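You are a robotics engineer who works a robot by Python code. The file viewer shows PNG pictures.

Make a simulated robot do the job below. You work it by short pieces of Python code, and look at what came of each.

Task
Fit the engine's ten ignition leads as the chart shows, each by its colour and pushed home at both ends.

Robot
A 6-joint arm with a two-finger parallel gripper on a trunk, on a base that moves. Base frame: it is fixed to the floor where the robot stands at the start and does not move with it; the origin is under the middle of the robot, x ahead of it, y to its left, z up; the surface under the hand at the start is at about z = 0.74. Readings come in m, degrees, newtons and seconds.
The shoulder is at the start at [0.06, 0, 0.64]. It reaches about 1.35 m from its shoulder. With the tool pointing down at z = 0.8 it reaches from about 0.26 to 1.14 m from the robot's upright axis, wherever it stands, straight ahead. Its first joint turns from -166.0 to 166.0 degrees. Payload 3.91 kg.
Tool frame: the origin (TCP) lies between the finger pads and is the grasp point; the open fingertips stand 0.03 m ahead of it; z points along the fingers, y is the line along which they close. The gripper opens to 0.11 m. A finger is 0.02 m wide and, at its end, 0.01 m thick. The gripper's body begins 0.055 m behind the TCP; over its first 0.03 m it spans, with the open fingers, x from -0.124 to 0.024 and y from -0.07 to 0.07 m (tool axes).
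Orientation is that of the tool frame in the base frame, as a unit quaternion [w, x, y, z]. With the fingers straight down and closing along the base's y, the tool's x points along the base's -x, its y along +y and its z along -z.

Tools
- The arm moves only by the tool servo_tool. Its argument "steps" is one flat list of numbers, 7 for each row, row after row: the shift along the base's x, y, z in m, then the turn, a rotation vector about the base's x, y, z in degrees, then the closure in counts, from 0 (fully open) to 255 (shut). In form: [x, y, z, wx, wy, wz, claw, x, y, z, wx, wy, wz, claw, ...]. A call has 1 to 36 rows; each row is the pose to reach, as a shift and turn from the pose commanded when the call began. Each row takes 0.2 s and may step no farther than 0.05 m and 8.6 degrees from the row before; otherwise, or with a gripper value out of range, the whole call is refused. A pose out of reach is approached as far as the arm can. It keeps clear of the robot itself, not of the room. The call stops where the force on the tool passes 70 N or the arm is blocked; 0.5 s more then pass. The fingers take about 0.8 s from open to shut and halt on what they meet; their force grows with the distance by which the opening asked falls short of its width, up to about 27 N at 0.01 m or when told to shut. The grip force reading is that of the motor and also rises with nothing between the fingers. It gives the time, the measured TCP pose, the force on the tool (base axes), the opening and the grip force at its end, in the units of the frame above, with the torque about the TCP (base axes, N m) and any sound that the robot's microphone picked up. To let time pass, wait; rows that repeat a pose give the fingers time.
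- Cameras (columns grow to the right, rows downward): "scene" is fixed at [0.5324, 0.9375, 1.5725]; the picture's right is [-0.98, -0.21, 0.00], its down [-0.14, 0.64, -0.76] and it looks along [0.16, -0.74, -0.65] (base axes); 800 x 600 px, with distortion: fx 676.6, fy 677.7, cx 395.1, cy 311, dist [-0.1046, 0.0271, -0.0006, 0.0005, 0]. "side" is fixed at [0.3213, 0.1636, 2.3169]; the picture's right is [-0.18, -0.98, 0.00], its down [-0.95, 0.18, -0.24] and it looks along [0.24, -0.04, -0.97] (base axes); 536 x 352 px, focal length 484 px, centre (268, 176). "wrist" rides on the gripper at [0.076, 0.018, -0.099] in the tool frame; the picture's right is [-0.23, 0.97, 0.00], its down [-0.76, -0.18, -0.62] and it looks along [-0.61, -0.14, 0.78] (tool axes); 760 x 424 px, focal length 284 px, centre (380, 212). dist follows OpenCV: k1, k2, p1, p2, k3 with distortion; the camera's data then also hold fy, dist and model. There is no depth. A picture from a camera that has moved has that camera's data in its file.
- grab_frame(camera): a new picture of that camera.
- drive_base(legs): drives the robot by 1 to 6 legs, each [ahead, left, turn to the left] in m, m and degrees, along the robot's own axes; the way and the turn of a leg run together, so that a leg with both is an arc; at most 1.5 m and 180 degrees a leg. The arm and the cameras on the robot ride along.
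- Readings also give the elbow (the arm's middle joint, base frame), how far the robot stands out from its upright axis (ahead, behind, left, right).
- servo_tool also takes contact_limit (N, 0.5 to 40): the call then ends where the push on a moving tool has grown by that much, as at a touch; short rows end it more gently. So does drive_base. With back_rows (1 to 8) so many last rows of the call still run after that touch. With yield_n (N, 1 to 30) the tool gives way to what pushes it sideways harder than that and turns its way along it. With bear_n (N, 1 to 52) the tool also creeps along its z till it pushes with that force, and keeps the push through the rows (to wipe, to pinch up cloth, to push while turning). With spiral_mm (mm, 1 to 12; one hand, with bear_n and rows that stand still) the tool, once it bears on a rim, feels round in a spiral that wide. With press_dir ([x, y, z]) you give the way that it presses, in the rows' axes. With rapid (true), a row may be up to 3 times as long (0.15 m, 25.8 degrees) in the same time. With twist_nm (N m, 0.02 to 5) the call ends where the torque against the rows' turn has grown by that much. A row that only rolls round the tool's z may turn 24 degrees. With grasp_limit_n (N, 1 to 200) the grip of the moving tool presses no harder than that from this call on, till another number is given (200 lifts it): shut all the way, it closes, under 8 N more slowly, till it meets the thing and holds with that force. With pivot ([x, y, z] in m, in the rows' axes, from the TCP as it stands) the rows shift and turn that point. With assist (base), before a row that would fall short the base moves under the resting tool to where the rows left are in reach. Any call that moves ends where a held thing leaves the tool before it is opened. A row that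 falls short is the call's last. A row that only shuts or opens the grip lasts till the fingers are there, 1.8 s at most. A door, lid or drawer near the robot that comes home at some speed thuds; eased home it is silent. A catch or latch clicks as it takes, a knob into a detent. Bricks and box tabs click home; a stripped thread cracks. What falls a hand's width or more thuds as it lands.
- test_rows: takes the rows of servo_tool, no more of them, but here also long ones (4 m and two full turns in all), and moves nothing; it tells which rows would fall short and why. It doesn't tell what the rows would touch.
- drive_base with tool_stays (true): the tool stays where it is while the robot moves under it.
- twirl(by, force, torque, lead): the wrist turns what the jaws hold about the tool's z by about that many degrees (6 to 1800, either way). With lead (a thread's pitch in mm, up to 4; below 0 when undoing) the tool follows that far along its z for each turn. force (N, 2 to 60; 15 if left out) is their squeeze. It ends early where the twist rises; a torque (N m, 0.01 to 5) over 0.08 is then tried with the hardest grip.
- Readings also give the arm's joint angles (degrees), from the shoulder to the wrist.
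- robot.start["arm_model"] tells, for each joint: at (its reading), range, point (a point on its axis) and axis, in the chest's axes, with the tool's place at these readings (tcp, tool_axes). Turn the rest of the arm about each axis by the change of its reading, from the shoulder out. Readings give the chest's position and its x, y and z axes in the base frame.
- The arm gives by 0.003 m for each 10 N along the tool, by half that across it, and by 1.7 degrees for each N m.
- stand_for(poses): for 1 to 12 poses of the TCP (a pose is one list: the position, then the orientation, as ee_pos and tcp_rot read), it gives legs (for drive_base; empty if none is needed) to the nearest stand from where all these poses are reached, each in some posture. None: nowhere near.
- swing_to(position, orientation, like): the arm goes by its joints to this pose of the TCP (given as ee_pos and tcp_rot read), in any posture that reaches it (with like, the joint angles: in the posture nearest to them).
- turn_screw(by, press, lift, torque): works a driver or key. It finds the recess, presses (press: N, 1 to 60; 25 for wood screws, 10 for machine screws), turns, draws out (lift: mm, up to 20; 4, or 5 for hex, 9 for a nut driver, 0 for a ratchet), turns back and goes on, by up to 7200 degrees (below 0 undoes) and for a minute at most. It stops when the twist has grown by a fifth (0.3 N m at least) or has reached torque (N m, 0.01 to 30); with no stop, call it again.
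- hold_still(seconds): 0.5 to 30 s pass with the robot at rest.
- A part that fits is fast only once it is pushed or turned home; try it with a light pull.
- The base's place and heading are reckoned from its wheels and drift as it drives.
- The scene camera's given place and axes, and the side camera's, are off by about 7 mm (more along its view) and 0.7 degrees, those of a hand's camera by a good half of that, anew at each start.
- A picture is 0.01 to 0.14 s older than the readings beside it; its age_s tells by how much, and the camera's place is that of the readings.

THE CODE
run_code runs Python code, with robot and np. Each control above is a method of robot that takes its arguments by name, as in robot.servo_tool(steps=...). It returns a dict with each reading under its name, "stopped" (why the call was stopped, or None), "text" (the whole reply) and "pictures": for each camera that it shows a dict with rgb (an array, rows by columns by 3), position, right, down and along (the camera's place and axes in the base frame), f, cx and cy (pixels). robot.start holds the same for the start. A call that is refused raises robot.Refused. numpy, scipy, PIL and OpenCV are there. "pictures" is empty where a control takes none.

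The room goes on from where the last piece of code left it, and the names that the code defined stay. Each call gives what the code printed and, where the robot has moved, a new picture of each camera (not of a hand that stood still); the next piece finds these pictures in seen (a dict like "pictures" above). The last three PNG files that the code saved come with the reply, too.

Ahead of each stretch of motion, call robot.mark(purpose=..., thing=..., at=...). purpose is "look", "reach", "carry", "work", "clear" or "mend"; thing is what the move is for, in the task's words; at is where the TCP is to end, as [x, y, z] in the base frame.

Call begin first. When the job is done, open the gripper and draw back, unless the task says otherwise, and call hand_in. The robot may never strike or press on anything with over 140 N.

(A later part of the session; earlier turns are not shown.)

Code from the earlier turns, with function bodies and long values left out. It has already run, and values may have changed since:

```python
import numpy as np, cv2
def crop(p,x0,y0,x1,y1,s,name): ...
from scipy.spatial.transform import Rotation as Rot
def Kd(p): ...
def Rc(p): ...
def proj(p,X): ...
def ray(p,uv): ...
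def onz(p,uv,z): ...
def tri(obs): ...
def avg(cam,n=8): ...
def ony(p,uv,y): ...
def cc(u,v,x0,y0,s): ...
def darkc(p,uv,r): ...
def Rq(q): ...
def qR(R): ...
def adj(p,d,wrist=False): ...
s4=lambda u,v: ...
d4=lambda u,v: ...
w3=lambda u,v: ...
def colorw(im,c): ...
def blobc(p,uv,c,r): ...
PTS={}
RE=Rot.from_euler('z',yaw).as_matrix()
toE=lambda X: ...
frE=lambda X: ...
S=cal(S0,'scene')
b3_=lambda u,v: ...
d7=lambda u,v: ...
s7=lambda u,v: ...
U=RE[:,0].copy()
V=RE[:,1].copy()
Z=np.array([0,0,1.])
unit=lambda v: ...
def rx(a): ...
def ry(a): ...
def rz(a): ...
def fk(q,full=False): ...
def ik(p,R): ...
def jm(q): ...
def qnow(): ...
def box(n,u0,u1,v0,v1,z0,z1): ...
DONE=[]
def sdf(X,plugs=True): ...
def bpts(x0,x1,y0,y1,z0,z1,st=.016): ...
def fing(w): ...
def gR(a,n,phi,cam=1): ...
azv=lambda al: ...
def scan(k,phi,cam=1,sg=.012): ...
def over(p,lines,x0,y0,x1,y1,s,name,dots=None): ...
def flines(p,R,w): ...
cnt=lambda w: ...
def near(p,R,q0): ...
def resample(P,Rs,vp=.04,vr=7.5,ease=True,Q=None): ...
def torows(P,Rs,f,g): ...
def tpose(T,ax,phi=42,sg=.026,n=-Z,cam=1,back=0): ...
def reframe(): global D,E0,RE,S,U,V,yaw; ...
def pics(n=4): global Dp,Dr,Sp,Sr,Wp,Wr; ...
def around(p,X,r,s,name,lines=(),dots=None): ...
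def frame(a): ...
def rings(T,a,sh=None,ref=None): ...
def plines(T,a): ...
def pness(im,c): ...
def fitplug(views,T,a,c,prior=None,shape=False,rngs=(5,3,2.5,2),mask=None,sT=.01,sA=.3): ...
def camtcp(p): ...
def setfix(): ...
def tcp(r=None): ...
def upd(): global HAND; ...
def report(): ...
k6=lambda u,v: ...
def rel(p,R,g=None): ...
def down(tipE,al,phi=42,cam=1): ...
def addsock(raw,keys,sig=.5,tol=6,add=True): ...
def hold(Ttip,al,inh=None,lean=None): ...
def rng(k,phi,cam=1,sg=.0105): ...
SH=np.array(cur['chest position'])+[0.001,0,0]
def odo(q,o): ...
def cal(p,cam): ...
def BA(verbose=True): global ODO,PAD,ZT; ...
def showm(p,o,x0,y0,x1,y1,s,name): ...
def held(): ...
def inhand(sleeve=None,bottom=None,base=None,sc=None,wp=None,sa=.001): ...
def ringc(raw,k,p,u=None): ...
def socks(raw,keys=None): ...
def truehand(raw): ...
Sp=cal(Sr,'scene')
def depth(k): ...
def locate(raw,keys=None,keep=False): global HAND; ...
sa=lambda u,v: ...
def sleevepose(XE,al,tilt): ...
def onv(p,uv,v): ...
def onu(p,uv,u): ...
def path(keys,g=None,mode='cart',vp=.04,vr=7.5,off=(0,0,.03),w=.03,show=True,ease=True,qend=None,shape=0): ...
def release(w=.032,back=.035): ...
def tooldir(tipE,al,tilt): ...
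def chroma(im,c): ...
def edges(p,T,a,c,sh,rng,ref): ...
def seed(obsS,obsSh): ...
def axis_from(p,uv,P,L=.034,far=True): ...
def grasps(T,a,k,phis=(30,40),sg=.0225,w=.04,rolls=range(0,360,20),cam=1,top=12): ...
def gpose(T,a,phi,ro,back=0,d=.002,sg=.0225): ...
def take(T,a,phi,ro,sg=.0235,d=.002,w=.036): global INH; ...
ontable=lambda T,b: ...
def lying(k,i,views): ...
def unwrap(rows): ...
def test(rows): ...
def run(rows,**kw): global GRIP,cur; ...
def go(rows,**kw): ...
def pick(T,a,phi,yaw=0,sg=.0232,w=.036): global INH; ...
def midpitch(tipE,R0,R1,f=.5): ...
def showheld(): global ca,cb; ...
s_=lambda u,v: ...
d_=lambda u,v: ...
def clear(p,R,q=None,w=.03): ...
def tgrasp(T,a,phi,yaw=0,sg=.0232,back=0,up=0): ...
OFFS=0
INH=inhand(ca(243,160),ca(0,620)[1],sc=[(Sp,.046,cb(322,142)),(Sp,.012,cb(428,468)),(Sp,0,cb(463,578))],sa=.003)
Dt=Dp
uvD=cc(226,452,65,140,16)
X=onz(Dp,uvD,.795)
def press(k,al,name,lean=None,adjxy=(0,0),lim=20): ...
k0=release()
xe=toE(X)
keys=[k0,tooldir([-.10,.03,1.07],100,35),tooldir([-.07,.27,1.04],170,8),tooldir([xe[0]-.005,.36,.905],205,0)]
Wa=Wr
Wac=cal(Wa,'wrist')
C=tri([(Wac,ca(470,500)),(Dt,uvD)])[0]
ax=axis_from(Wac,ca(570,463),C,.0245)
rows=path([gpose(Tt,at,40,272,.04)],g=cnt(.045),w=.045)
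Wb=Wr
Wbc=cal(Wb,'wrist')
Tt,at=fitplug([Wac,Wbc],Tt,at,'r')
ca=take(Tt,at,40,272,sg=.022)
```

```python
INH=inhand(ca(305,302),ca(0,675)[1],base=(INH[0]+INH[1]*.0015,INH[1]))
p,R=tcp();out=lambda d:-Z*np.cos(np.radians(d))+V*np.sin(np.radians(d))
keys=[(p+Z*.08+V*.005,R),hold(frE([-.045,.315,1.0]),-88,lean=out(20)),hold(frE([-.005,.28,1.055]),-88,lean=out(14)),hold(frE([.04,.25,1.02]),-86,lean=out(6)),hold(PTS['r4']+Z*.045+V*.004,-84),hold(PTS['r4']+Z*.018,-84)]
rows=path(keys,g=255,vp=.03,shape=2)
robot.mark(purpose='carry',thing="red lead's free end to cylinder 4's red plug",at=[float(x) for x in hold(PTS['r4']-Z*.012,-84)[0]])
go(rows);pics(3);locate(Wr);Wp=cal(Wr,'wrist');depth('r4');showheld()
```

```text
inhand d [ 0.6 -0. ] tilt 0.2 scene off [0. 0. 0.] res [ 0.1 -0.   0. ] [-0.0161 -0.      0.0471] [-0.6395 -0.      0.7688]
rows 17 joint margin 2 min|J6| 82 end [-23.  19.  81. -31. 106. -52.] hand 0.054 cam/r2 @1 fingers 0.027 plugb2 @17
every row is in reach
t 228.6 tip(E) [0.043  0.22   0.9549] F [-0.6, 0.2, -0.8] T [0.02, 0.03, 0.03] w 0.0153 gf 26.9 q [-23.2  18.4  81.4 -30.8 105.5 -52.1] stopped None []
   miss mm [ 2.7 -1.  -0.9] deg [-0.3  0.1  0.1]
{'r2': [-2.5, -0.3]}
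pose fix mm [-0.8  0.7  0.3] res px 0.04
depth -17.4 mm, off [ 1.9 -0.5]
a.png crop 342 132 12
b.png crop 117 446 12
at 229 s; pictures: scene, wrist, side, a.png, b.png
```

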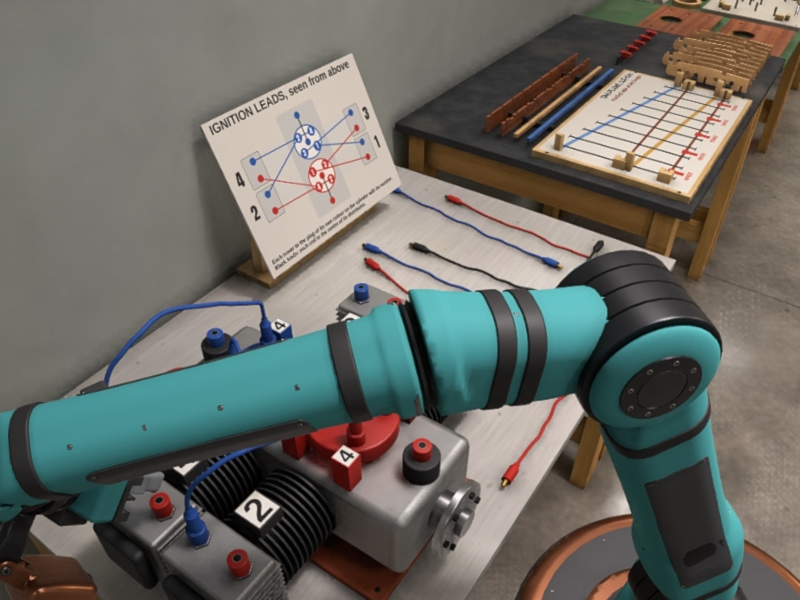

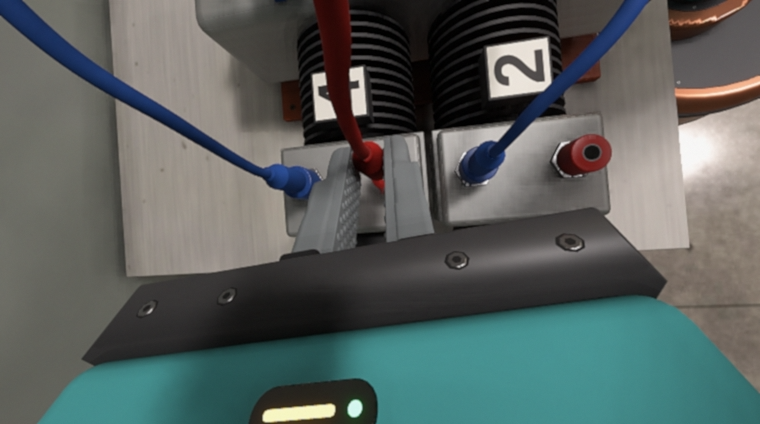

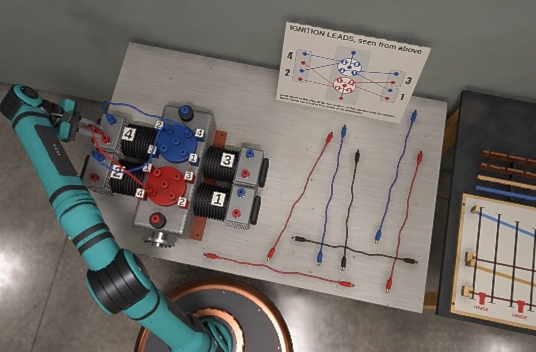

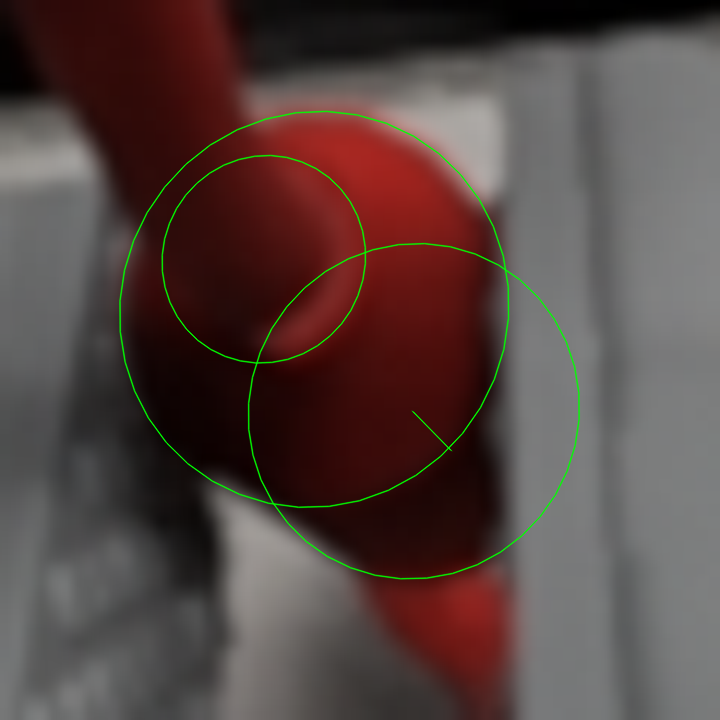

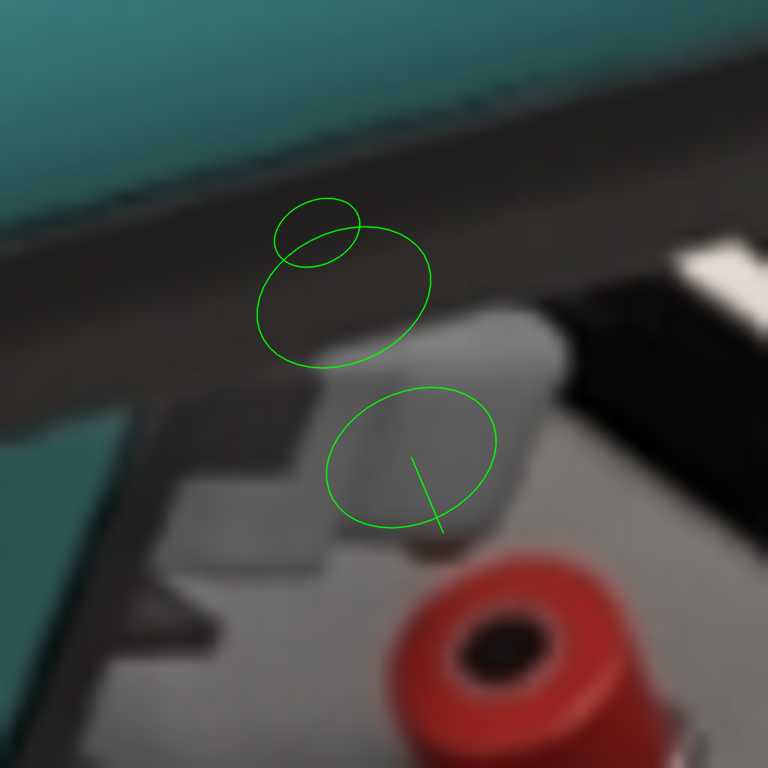

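```python
ok=press('r4',-84,"red lead on cylinder 4's red plug");pics(4)
Tt,at=lying('rA',1,[S,Dp]);St=S;PHI,YW=42,0
p,R=tgrasp(Tt,at,PHI,YW);q=ik(p,R)[0];print(np.round(q),clear(p,R,q));rng('R2',42,sg=.011)
around(S,Tt-at*.02,25,14,'a.png',lines=plines(Tt,at))
```

```text
t 230.9 tip(E) [0.0406 0.2192 0.9271] F [1.6, -0.5, 18.6] T [-0.44, -0.01, 0.04] w 0.0153 gf 27.1 q [-23.3  18.7  84.  -30.6 103.  -50.5] stopped None ['heard: snap']
   miss mm [ 0.2 -0.9  7.3] deg [-0.2 -0.   0.1]
depth 10.7 mm, off [ 0.2 -1. ]
t 231.6 tip(E) [0.0398 0.2202 0.9274] F [0.0, -2.6, -3.3] T [-0.16, 0.03, 0.01] w 0.0153 gf 27.0 q [-23.2  18.6  84.  -30.4 103.1 -50.6] stopped None []
   miss mm [-0.2  1.1 -8.3] deg [0.2 0.3 0. ]
depth 10.4 mm, off [-0.3  0.3]
HOME
fit n [23, 14] rms px 0.22 tip [-0.2289 -0.6219  0.7478] axis [ 0.0058 -1.     -0.0067] 
[ 61. -11. 142. -71.  38. 106.] (np.float64(0.0155), 'cam/table', np.float64(0.0005), 'table')
R2 42 -105:19 -90:21 -75:22 -60:25 -45:32 -30:38 -15:37 0:41 15:50 30:60 45:64 60:43 75:33 90:37 105:31 120:39 135:22 150:8
a.png crop 593 286 14
at 232 s; pictures: scene, wrist, side, a.png
```

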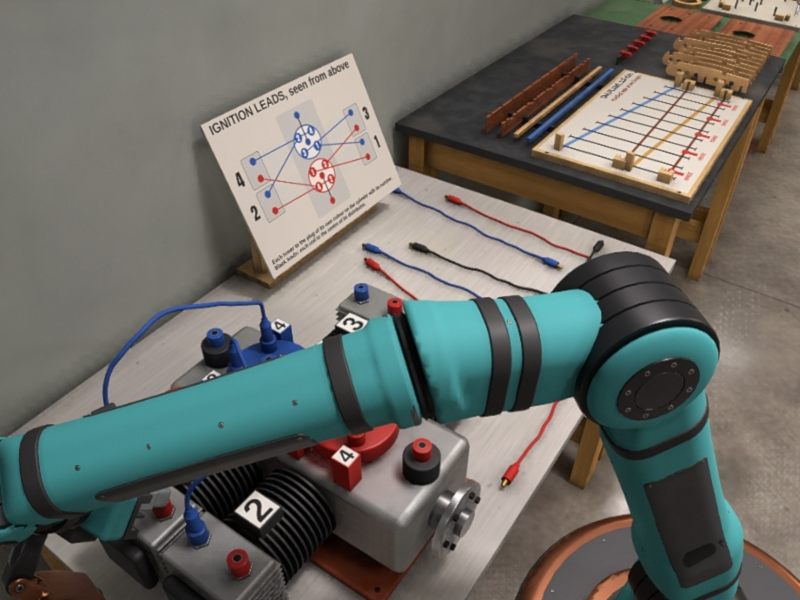

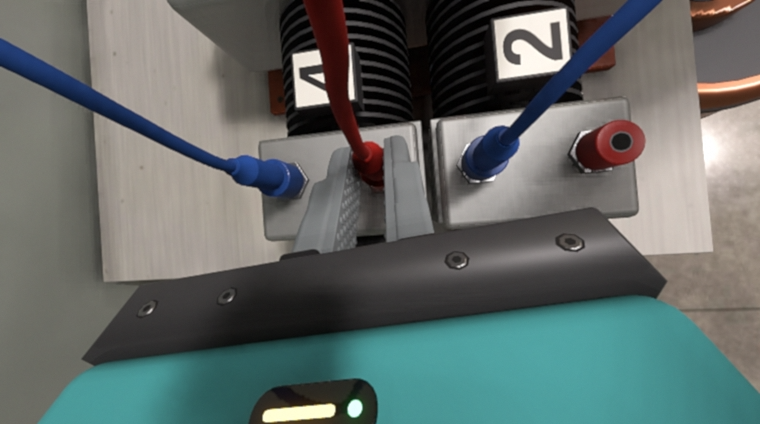

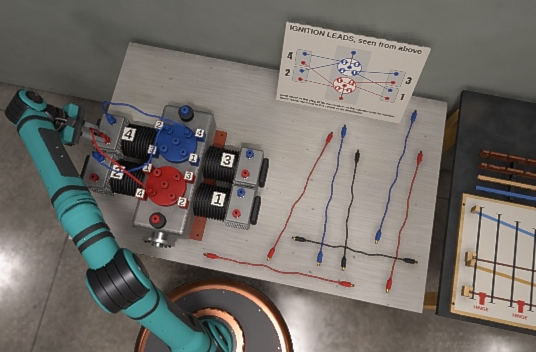

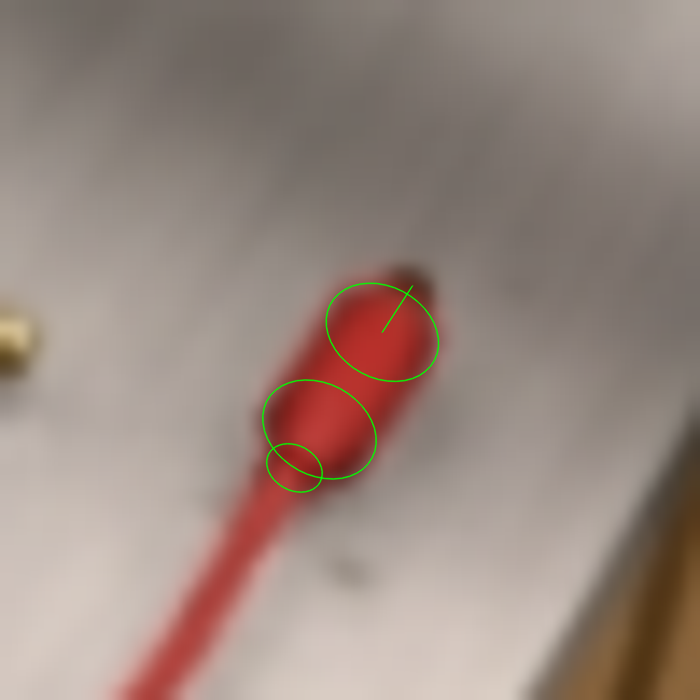

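```python
k0=release();pre=tgrasp(Tt,at,PHI,YW,back=.02,up=.04)
keys=[k0,tooldir([.04,.29,1.08],-80,18),tooldir([-.04,-.08,1.13],175,5),(pre[0]+Z*.13+U*.03,pre[1]),pre]
rows=path(keys,g=cnt(.042),w=.042,mode='joint',shape=2,vp=.048,vr=8.3)
robot.mark(purpose='reach',thing='second red ignition lead, first plug',at=[float(x) for x in tgrasp(Tt,at,PHI,YW)[0]])
go(rows);pics(3);Wb=Wr;Wbc=cal(Wb,'wrist')
Tt,at=fitplug([Wbc,St],Tt,at,'r',prior=ontable)
cb=around(Wbc,Tt-at*.025,50,9,'a.png',lines=plines(Tt,at))
```

```text
t 232.3 tip(E) [0.0398 0.2203 0.9271] F [-0.6, 0.9, 0.7] T [0.01, 0.0, 0.02] w 0.032 gf 0.1 q [-23.2  18.6  84.1 -30.3 103.  -50.6] stopped None []
   miss mm [-0.   0.1  1.7] deg [0.  0.  0.1]
rows 34 joint margin 6 min|J6| 42 end [ 59. -16. 139. -62.  42.  96.] hand 0.069 cam/table @34 fingers 0.013 plugr4 @1
every row is in reach
t 240.2 tip(E) [-0.2295 -0.5875  0.8005] F [0.0, 0.1, -0.5] T [0.0, -0.01, 0.02] w 0.042 gf 0.0 q [ 59.4 -15.7 139.4 -63.5  42.   97.7] stopped None []
   miss mm [-1.7 -3.1 -1.2] deg [-0.6 -0.1 -0.4]
fit n [57, 21] rms px 0.44 tip [-0.2302 -0.6218  0.7472] axis [-0.007  -0.9997 -0.0216] 
a.png crop 307 22 9
at 240 s; pictures: scene, wrist, side, a.png
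```

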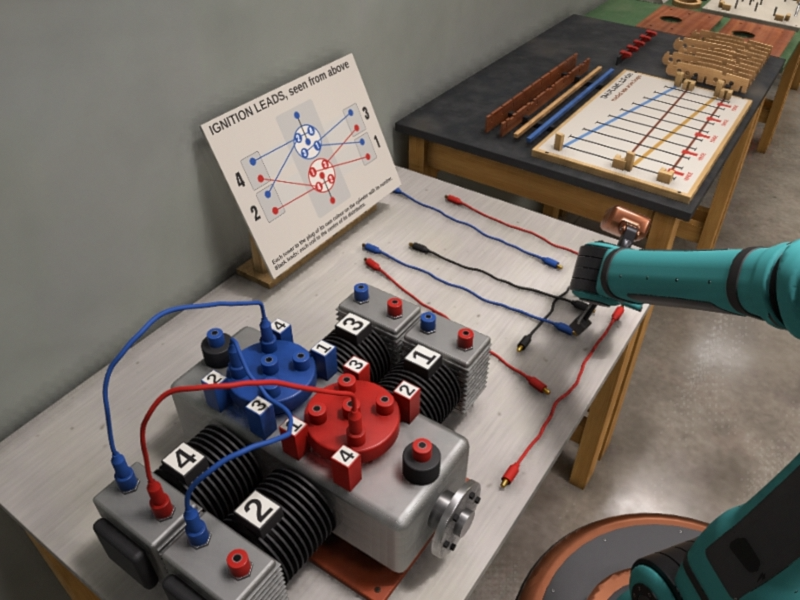

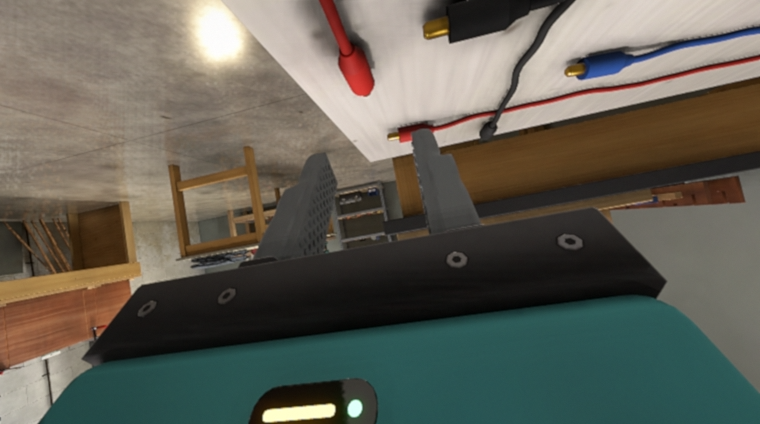

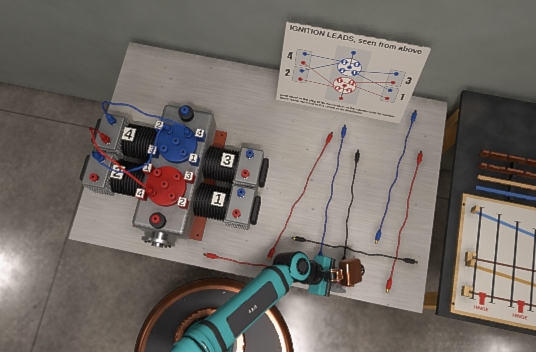

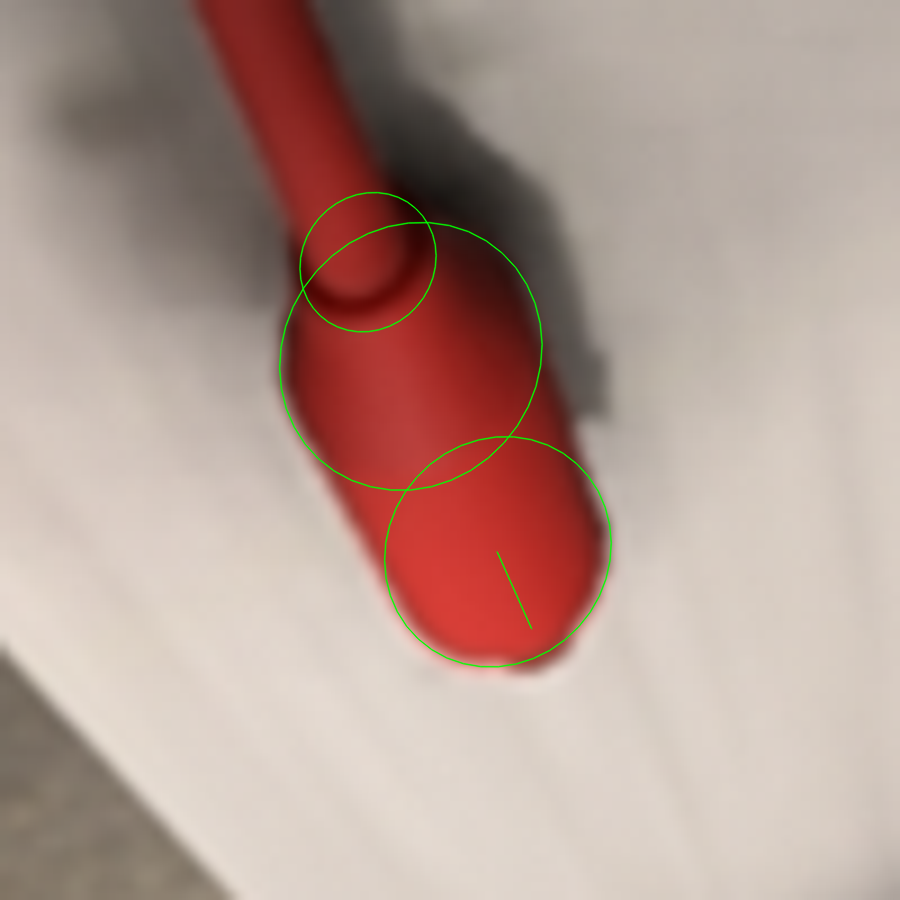

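```python
print(DONE, PHI,YW,OFFS, toE(Tt), at)
```

```text
<lambda> (w)
['B2', 'b2', 'B4', 'b4', 'R4', 'r4'] 42 0 0 [-0.2302 -0.6218  0.7472] [-0.3858 -0.9223 -0.0216]
at 240 s; pictures: none, as the robot has not moved
```

```python
pics(2)
from PIL import Image
Image.fromarray(Sr['rgb']).resize((1600,1200),Image.LANCZOS).save('a.png')
Image.fromarray(Dr['rgb']).resize((1608,1056),Image.LANCZOS).save('b.png')
Image.fromarray(Wr['rgb']).resize((1520,848),Image.LANCZOS).save('c.png')
```

```text
at 240 s; pictures: a.png, b.png, c.png
```

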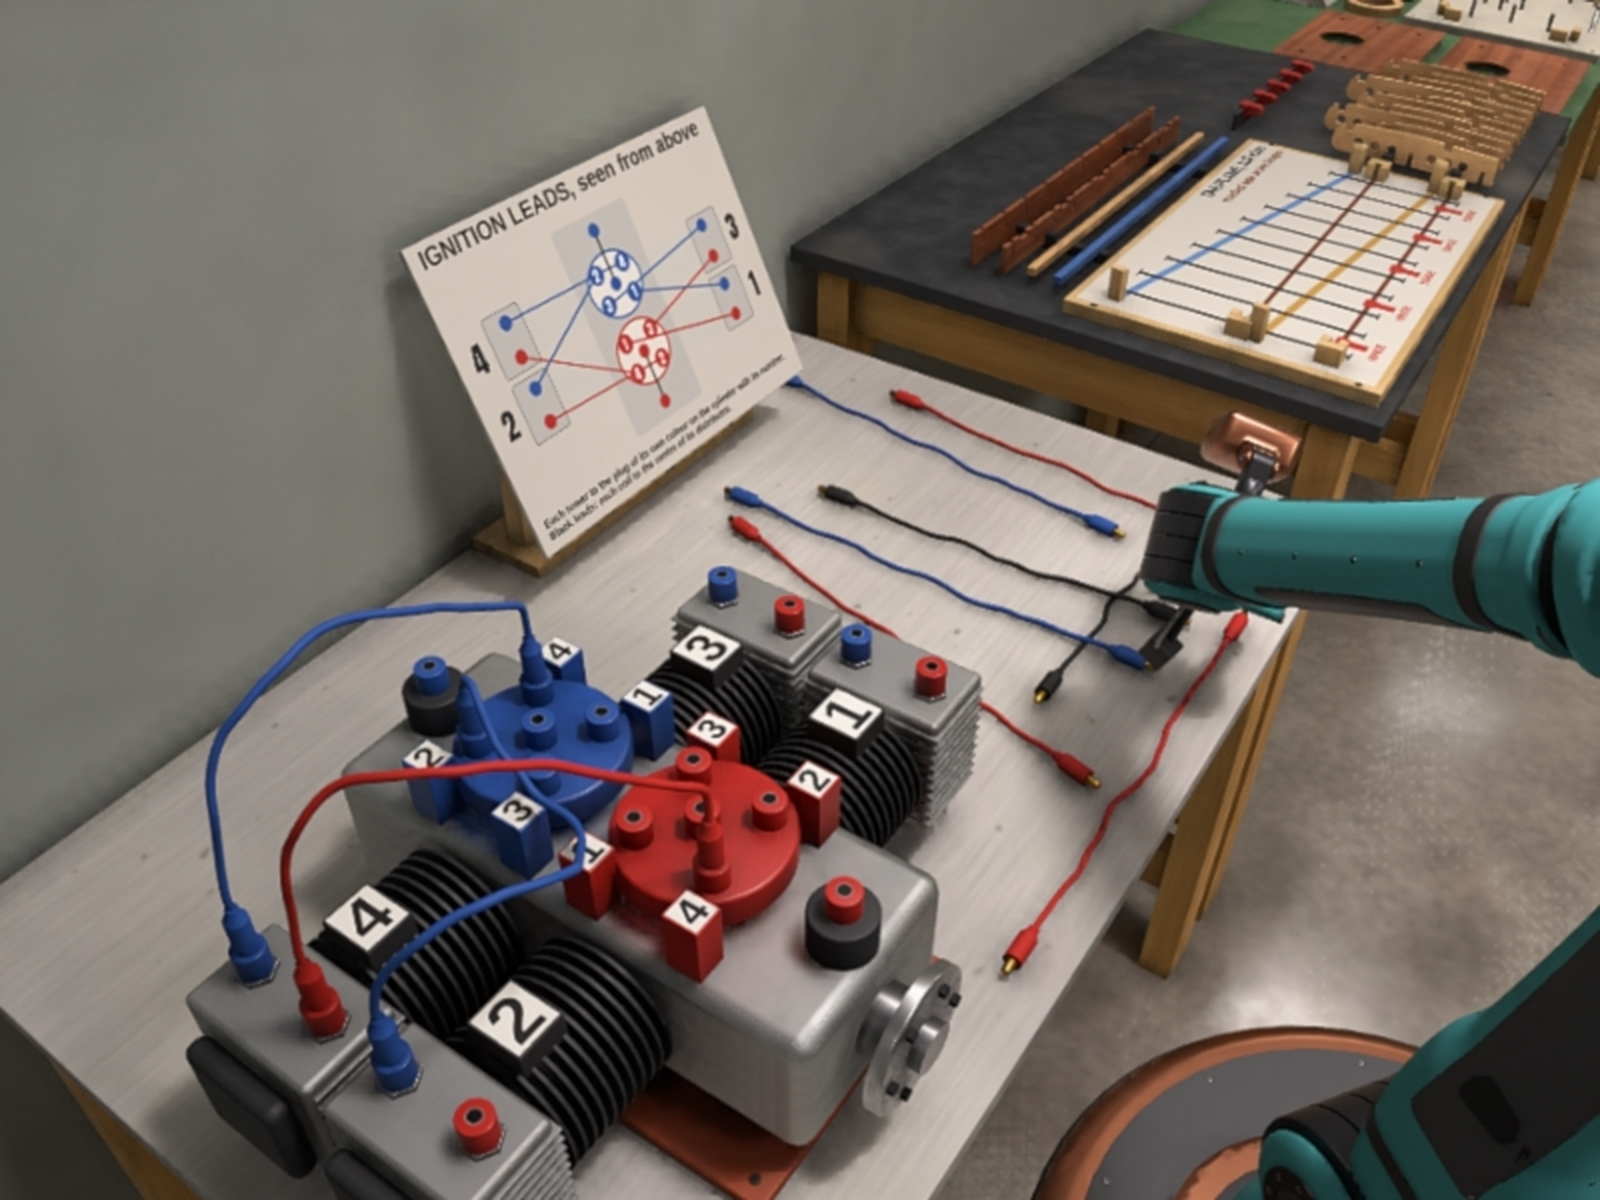

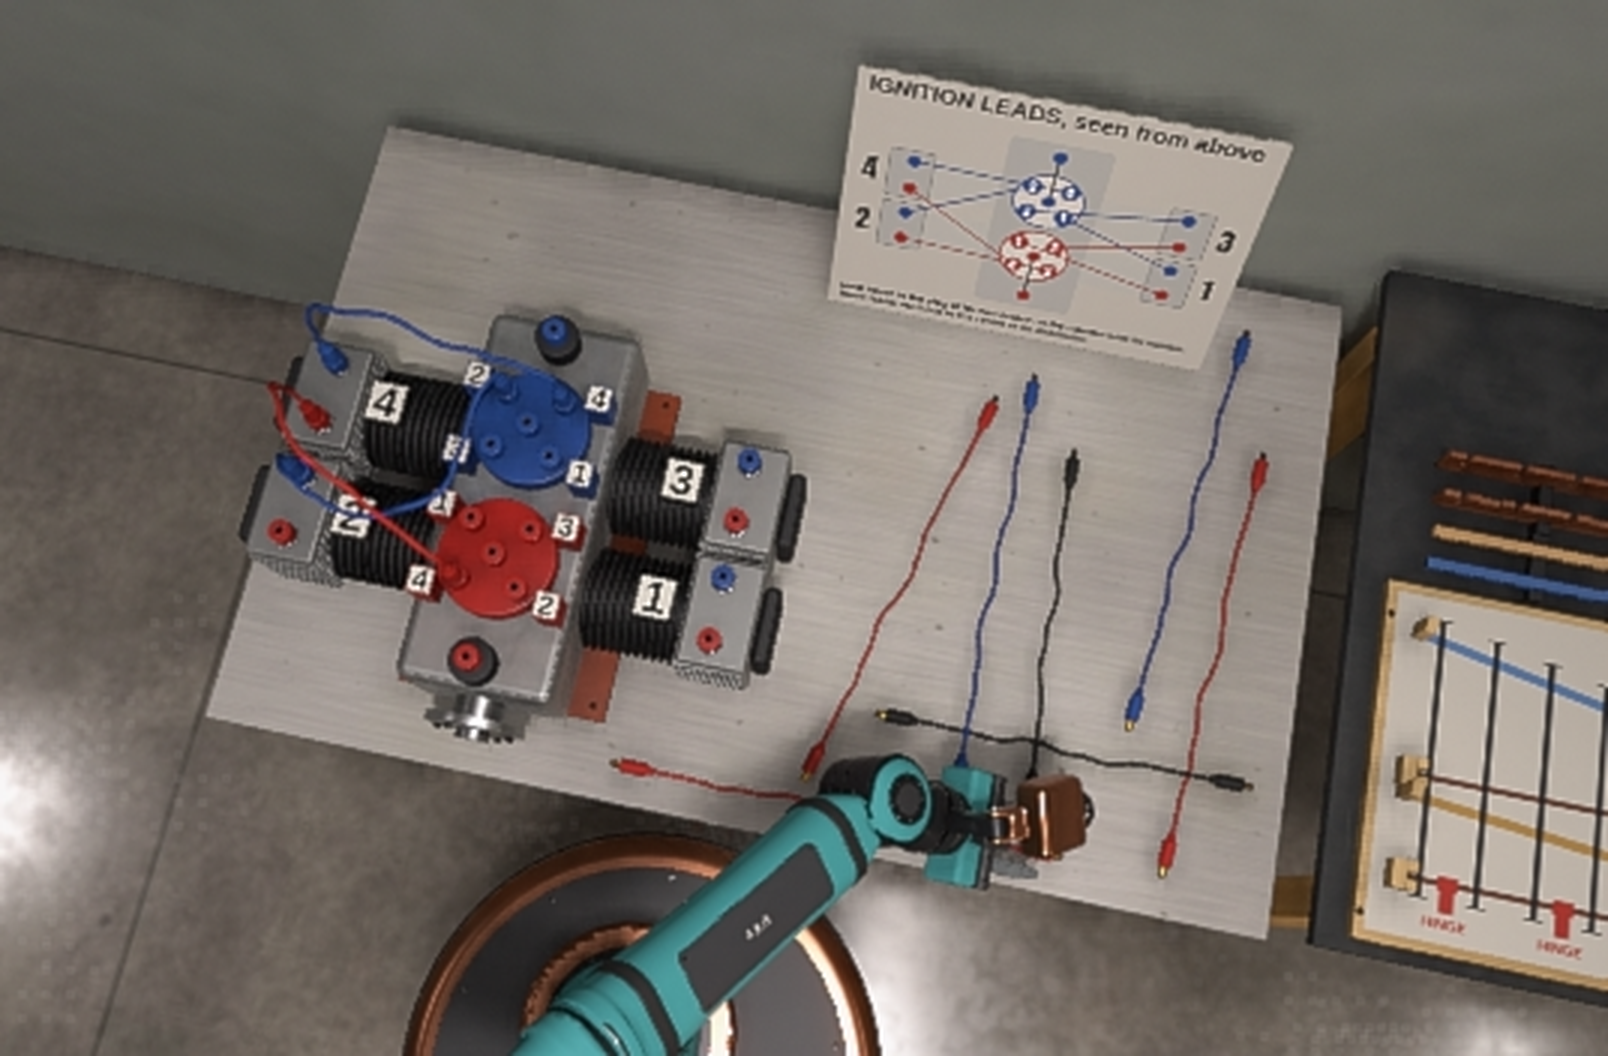

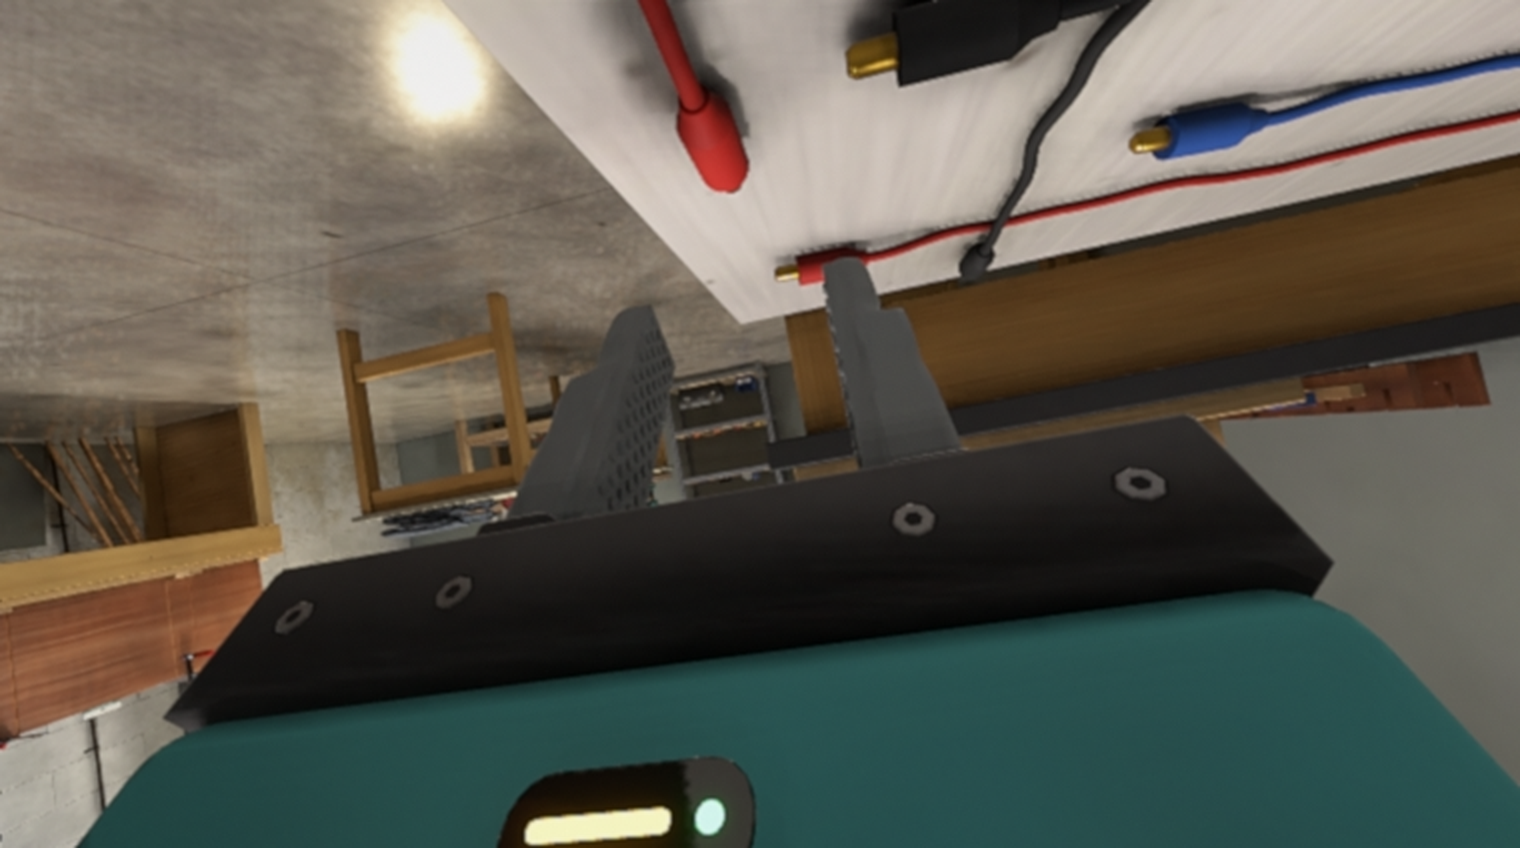

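```python
around(Wp,Tt-at*.025,60,7,'a.png',lines=plines(Tt,at))
```

```text
a.png crop 297 12 7
at 240 s; pictures: a.png
```

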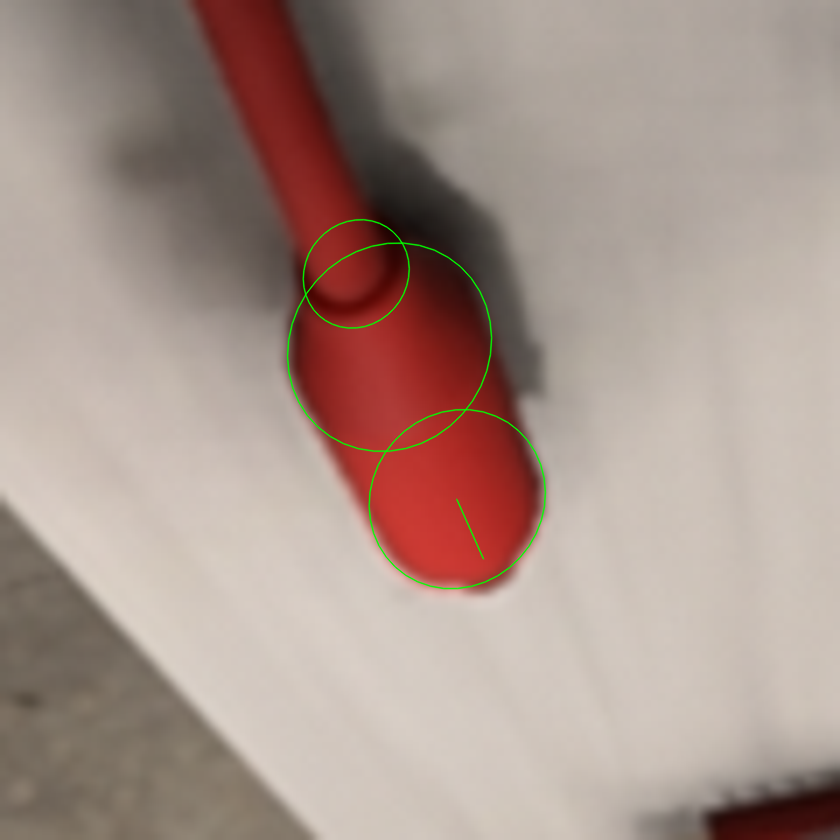

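```python
ca=pick(Tt,at,PHI,YW)
```

```text
rows 4 joint margin 5 min|J6| 38 end [ 61. -11. 142. -71.  38. 106.] hand 0.015 cam/table @4 fingers 0.001 table @4
t 241.9 tip(E) [-0.2293 -0.5978  0.7483] F [0.1, -0.4, -0.1] T [0.04, -0.01, 0.0] w 0.0145 gf 27.1 q [ 60.9 -11.2 142.  -70.2  38.5 105.4] stopped None []
   miss mm [1.1 0.3 0.3] deg [0.6 0.4 0.4]
a.png crop 341 128 14
at 242 s; pictures: scene, wrist, side, a.png
```

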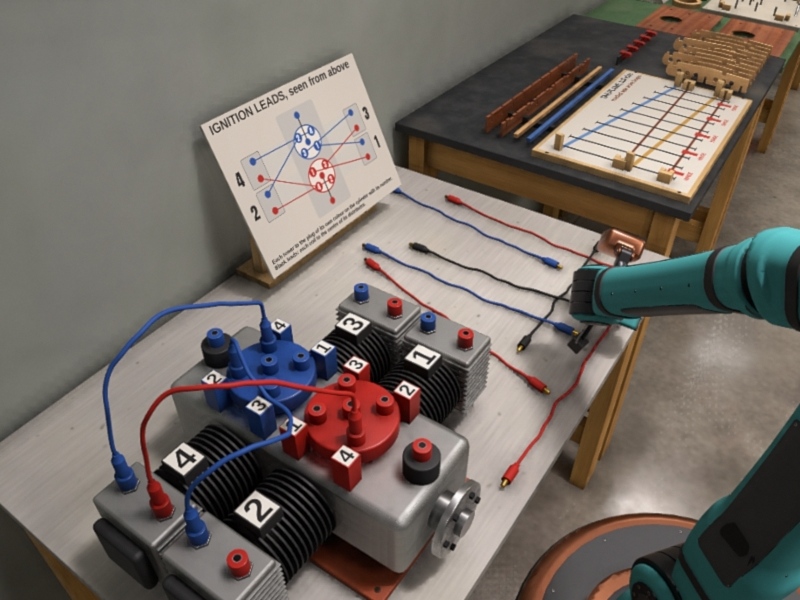

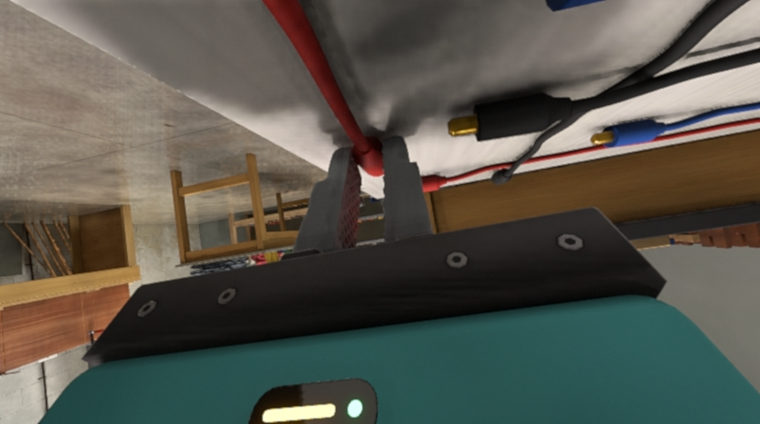

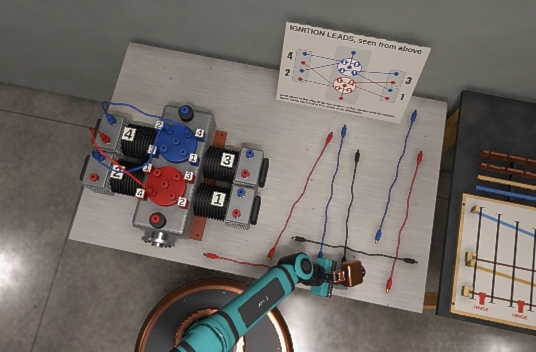

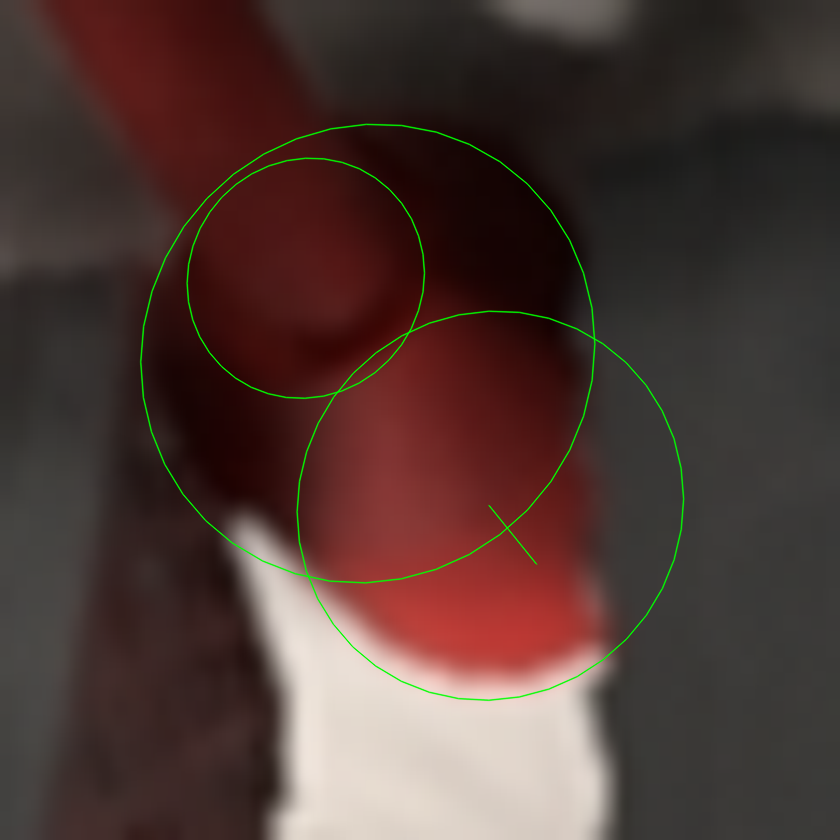

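```python
INH0=INH;INH=inhand(ca(300,266),ca(480,680)[1])
p0,R0=tcp();T0,A0=held();print(toE(T0))
AL=90
R1=hold(frE([0,0,1]),AL)[1]
tipE=toE(p0+R0[:,2]*.03)
keys=[midpitch(tipE+[0.002,.02,.06],R0,R1,.05),midpitch([-.225,-.49,.95],R0,R1,.4),midpitch([-.225,-.34,1.12],R0,R1,.8),hold(frE([-.225,-.22,1.24]),AL),hold(frE([-.215,-.05,1.29]),AL),hold(frE([-.15,.16,1.29]),AL),hold(frE([-.06,.28,1.24]),AL),hold(frE([-.052,.28,1.14]),AL),hold(frE([-.052,.22,1.10]),AL)]
for p,R in keys: print(toE(p),[np.round(q) for q in ik(p,R)[:2]])
rows=path(keys,shape=6)
```

```text
inhand d [ 0.6 -0. ] tilt 0.7 scene off [0. 0. 0.] res [ 0.1 -0.   0. ] [-0.0146 -0.      0.048 ] [-0.6595  0.      0.7517]
[-0.2293 -0.6209  0.747 ]
[-0.2271 -0.5572  0.8302] [array([ 60., -16., 137., -53.,  43.,  87.]), array([ 60., -16., 137., 127., -43., -93.])]
[-0.2248 -0.4837  0.9793] [array([ 62., -20., 118., -10.,  74.,  52.]), array([  62.,  -20.,  118.,  170.,  -74., -128.])]
[-0.2249 -0.352   1.1475] [array([ 62., -19., 101.,  19., 112.,  56.]), array([  62.,  -19.,  101., -161., -112., -124.])]
[-0.225  -0.2407  1.2857] [array([ 54., -19.,  90.,  43., 126.,  79.]), array([  54.,  -19.,   90., -137., -126., -101.])]
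[-0.215  -0.0707  1.3357] [array([ 25., -20.,  85.,  45., 111., 106.]), array([  25.,  -20.,   85., -135., -111.,  -74.])]
[-0.15    0.1393  1.3357] [array([ -5., -11.,  77.,  36.,  91., 126.]), array([  -5.,  -11.,   77., -144.,  -91.,  -54.])]
[-0.06    0.2593  1.2857] [array([-12.,   1.,  72.,  33.,  83., 127.]), array([ -12.,    1.,   72., -147.,  -83.,  -53.])]
[-0.052   0.2593  1.1857] [array([-11.,  -2.,  85.,  35.,  74., 121.]), array([ -11.,   -2.,   85., -145.,  -74.,  -59.])]
[-0.052   0.1993  1.1457] [array([ -6.,  -5.,  93.,  37.,  73., 114.]), array([  -6.,   -5.,   93., -143.,  -73.,  -66.])]
rows 40 joint margin -9 min|J6| 39 end [ -6.  -5.  93.  37.  73. 114.] hand 0.023 cam/table @1 fingers 0.006 table @1
at 242 s; pictures: none, as the robot has not moved
```

```python
keys=[midpitch(tipE+[0.002,.02,.06],R0,R1,.05),midpitch([-.225,-.50,.95],R0,R1,.35),midpitch([-.225,-.37,1.13],R0,R1,.58),midpitch([-.225,-.25,1.28],R0,R1,.66),midpitch([-.215,-.07,1.33],R0,R1,.82),hold(frE([-.15,.16,1.29]),AL),hold(frE([-.06,.28,1.24]),AL),hold(frE([-.052,.28,1.14]),AL),hold(frE([-.052,.22,1.10]),AL)]
for p,R in keys: print(toE(p),[np.round(q) for q in ik(p,R)[:1]])
rows=path(keys,shape=6);test(rows)
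```

```text
[-0.2271 -0.5572  0.8302] [array([ 60., -16., 137., -53.,  43.,  87.])]
[-0.2248 -0.4915  0.9788] [array([ 62., -20., 119., -14.,  72.,  54.])]
[-0.2249 -0.3721  1.1599] [array([ 56., -21.,  99.,   3., 104.,  57.])]
[-0.2249 -0.2557  1.3094] [array([ 42., -19.,  81.,  12., 121.,  76.])]
[-0.2149 -0.0828  1.3571] [array([ 19., -17.,  76.,  28., 117., 108.])]
[-0.15    0.1393  1.3357] [array([ -5., -11.,  77.,  36.,  91., 126.])]
[-0.06    0.2593  1.2857] [array([-12.,   1.,  72.,  33.,  83., 127.])]
[-0.052   0.2593  1.1857] [array([-11.,  -2.,  85.,  35.,  74., 121.])]
[-0.052   0.1993  1.1457] [array([ -6.,  -5.,  93.,  37.,  73., 114.])]
rows 41 joint margin -7 min|J6| 39 end [ -6.  -5.  93.  37.  73. 114.] hand 0.023 cam/table @1 fingers 0.006 table @1
would fall short: row 18, 19, 20, 21, 22, 23, 24, 25 (row 18: joint 5 at its end (1 is at the shoulder); short by 0.024 m and 1.0 degrees; another posture of the arm reaches the last pose; with assist the robot looks for a place from which the rows are in reach)
at 242 s; pictures: scene, wrist, side
```

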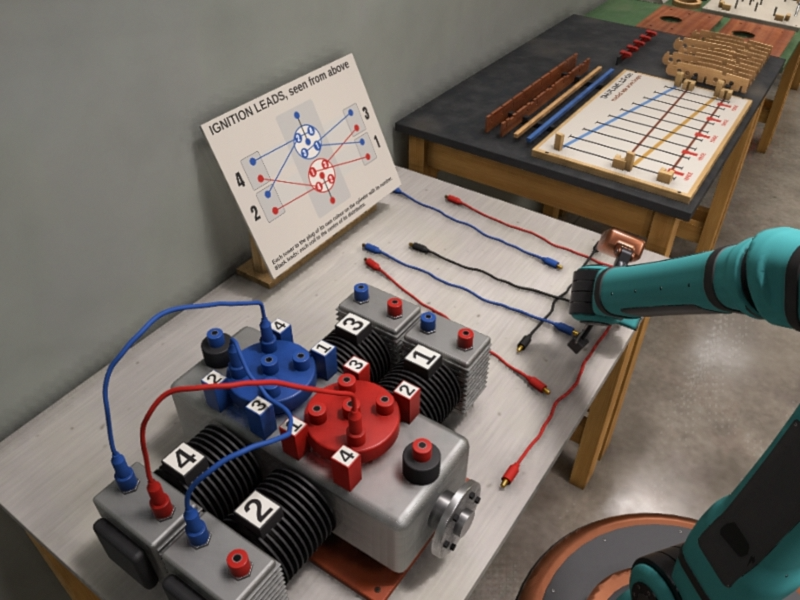

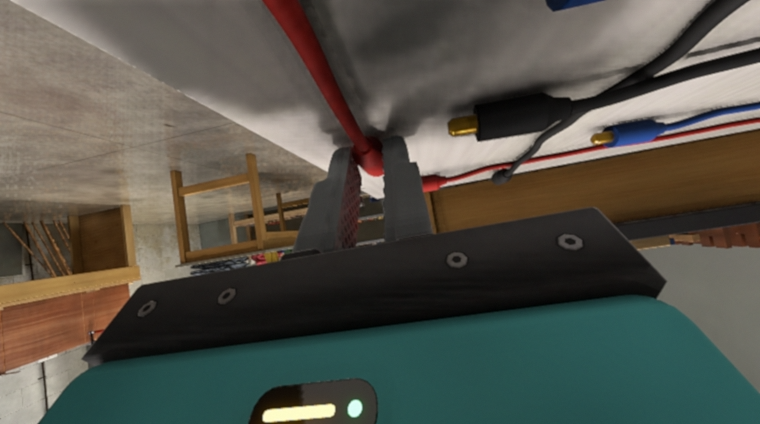

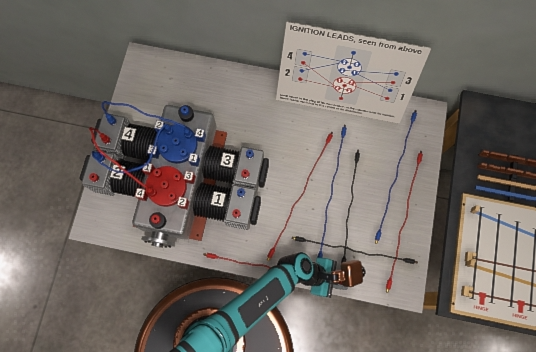

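```python
def outw(key,deg):
    p,R=key;G=p+R[:,2]*.03;d=unit([G[0]-SH[0],G[1]-SH[1],0]);ax=np.cross(-Z,d)
    R2=Rot.from_rotvec(ax*np.radians(deg)).as_matrix()@R;return G-R2[:,2]*.03,R2
keys=[midpitch(tipE+[0.002,.02,.06],R0,R1,.05),outw(midpitch([-.225,-.50,.95],R0,R1,.35),0),outw(midpitch([-.225,-.37,1.13],R0,R1,.62),8),outw(midpitch([-.225,-.25,1.27],R0,R1,.78),20),outw(midpitch([-.215,-.07,1.32],R0,R1,.92),12),hold(frE([-.15,.16,1.29]),AL),hold(frE([-.06,.28,1.24]),AL),hold(frE([-.052,.28,1.14]),AL),hold(frE([-.052,.22,1.10]),AL)]
for p,R in keys: print(toE(p),[np.round(q) for q in ik(p,R)[:1]])
rows=path(keys,shape=6);test(rows)
```

```text
[-0.2271 -0.5572  0.8302] [array([ 60., -16., 137., -53.,  43.,  87.])]
[-0.2248 -0.4915  0.9788] [array([ 62., -20., 119., -14.,  72.,  54.])]
[-0.2284 -0.3717  1.1598] [array([ 58., -23., 101.,   7.,  99.,  55.])]
[-0.2344 -0.2592  1.297 ] [array([ 53., -25.,  88.,  26., 107.,  66.])]
[-0.2197 -0.0887  1.343 ] [array([ 28., -23.,  85.,  41., 106.,  97.])]
[-0.15    0.1393  1.3357] [array([ -5., -11.,  77.,  36.,  91., 126.])]
[-0.06    0.2593  1.2857] [array([-12.,   1.,  72.,  33.,  83., 127.])]
[-0.052   0.2593  1.1857] [array([-11.,  -2.,  85.,  35.,  74., 121.])]
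[-0.052   0.1993  1.1457] [array([ -6.,  -5.,  93.,  37.,  73., 114.])]
rows 40 joint margin 5 min|J6| 39 end [ -6.  -5.  93.  37.  73. 114.] hand 0.023 cam/table @1 fingers 0.006 table @1
every row is in reach
at 242 s; pictures: scene, wrist, side
```

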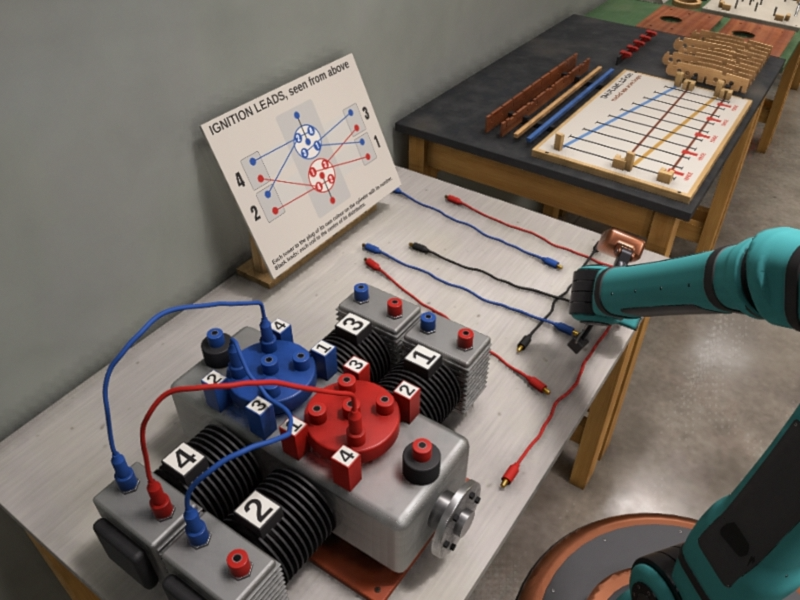

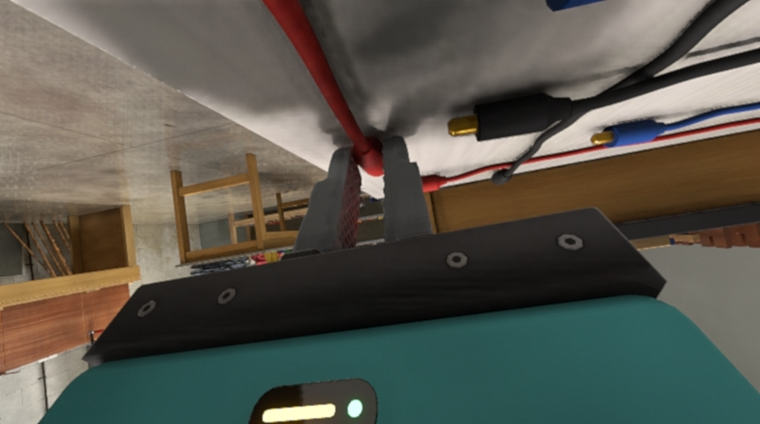

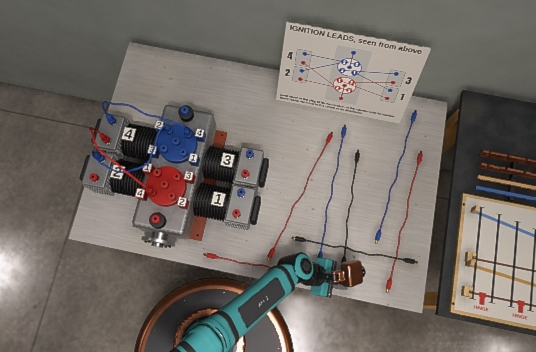

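```python
robot.mark(purpose='carry',thing='red lead to red tower 2',at=[float(x) for x in hold(PTS['R2']+Z*.016,AL)[0]])
run(rows);pics(3);showheld()
```

```text
t 252.2 tip(E) [-0.0522  0.2209  1.1227] F [0.0, 0.4, -0.3] T [-0.05, 0.04, 0.01] w 0.0144 gf 27.0 q [ -6.2  -5.7  93.4  36.7  73.4 114.2] stopped None []
   miss mm [ 0.5  1.8 -0.3] deg [-0.2  0.2 -0.3]
a.png crop 341 127 12
b.png crop 140 382 12
at 254 s; pictures: scene, wrist, side, a.png, b.png
```

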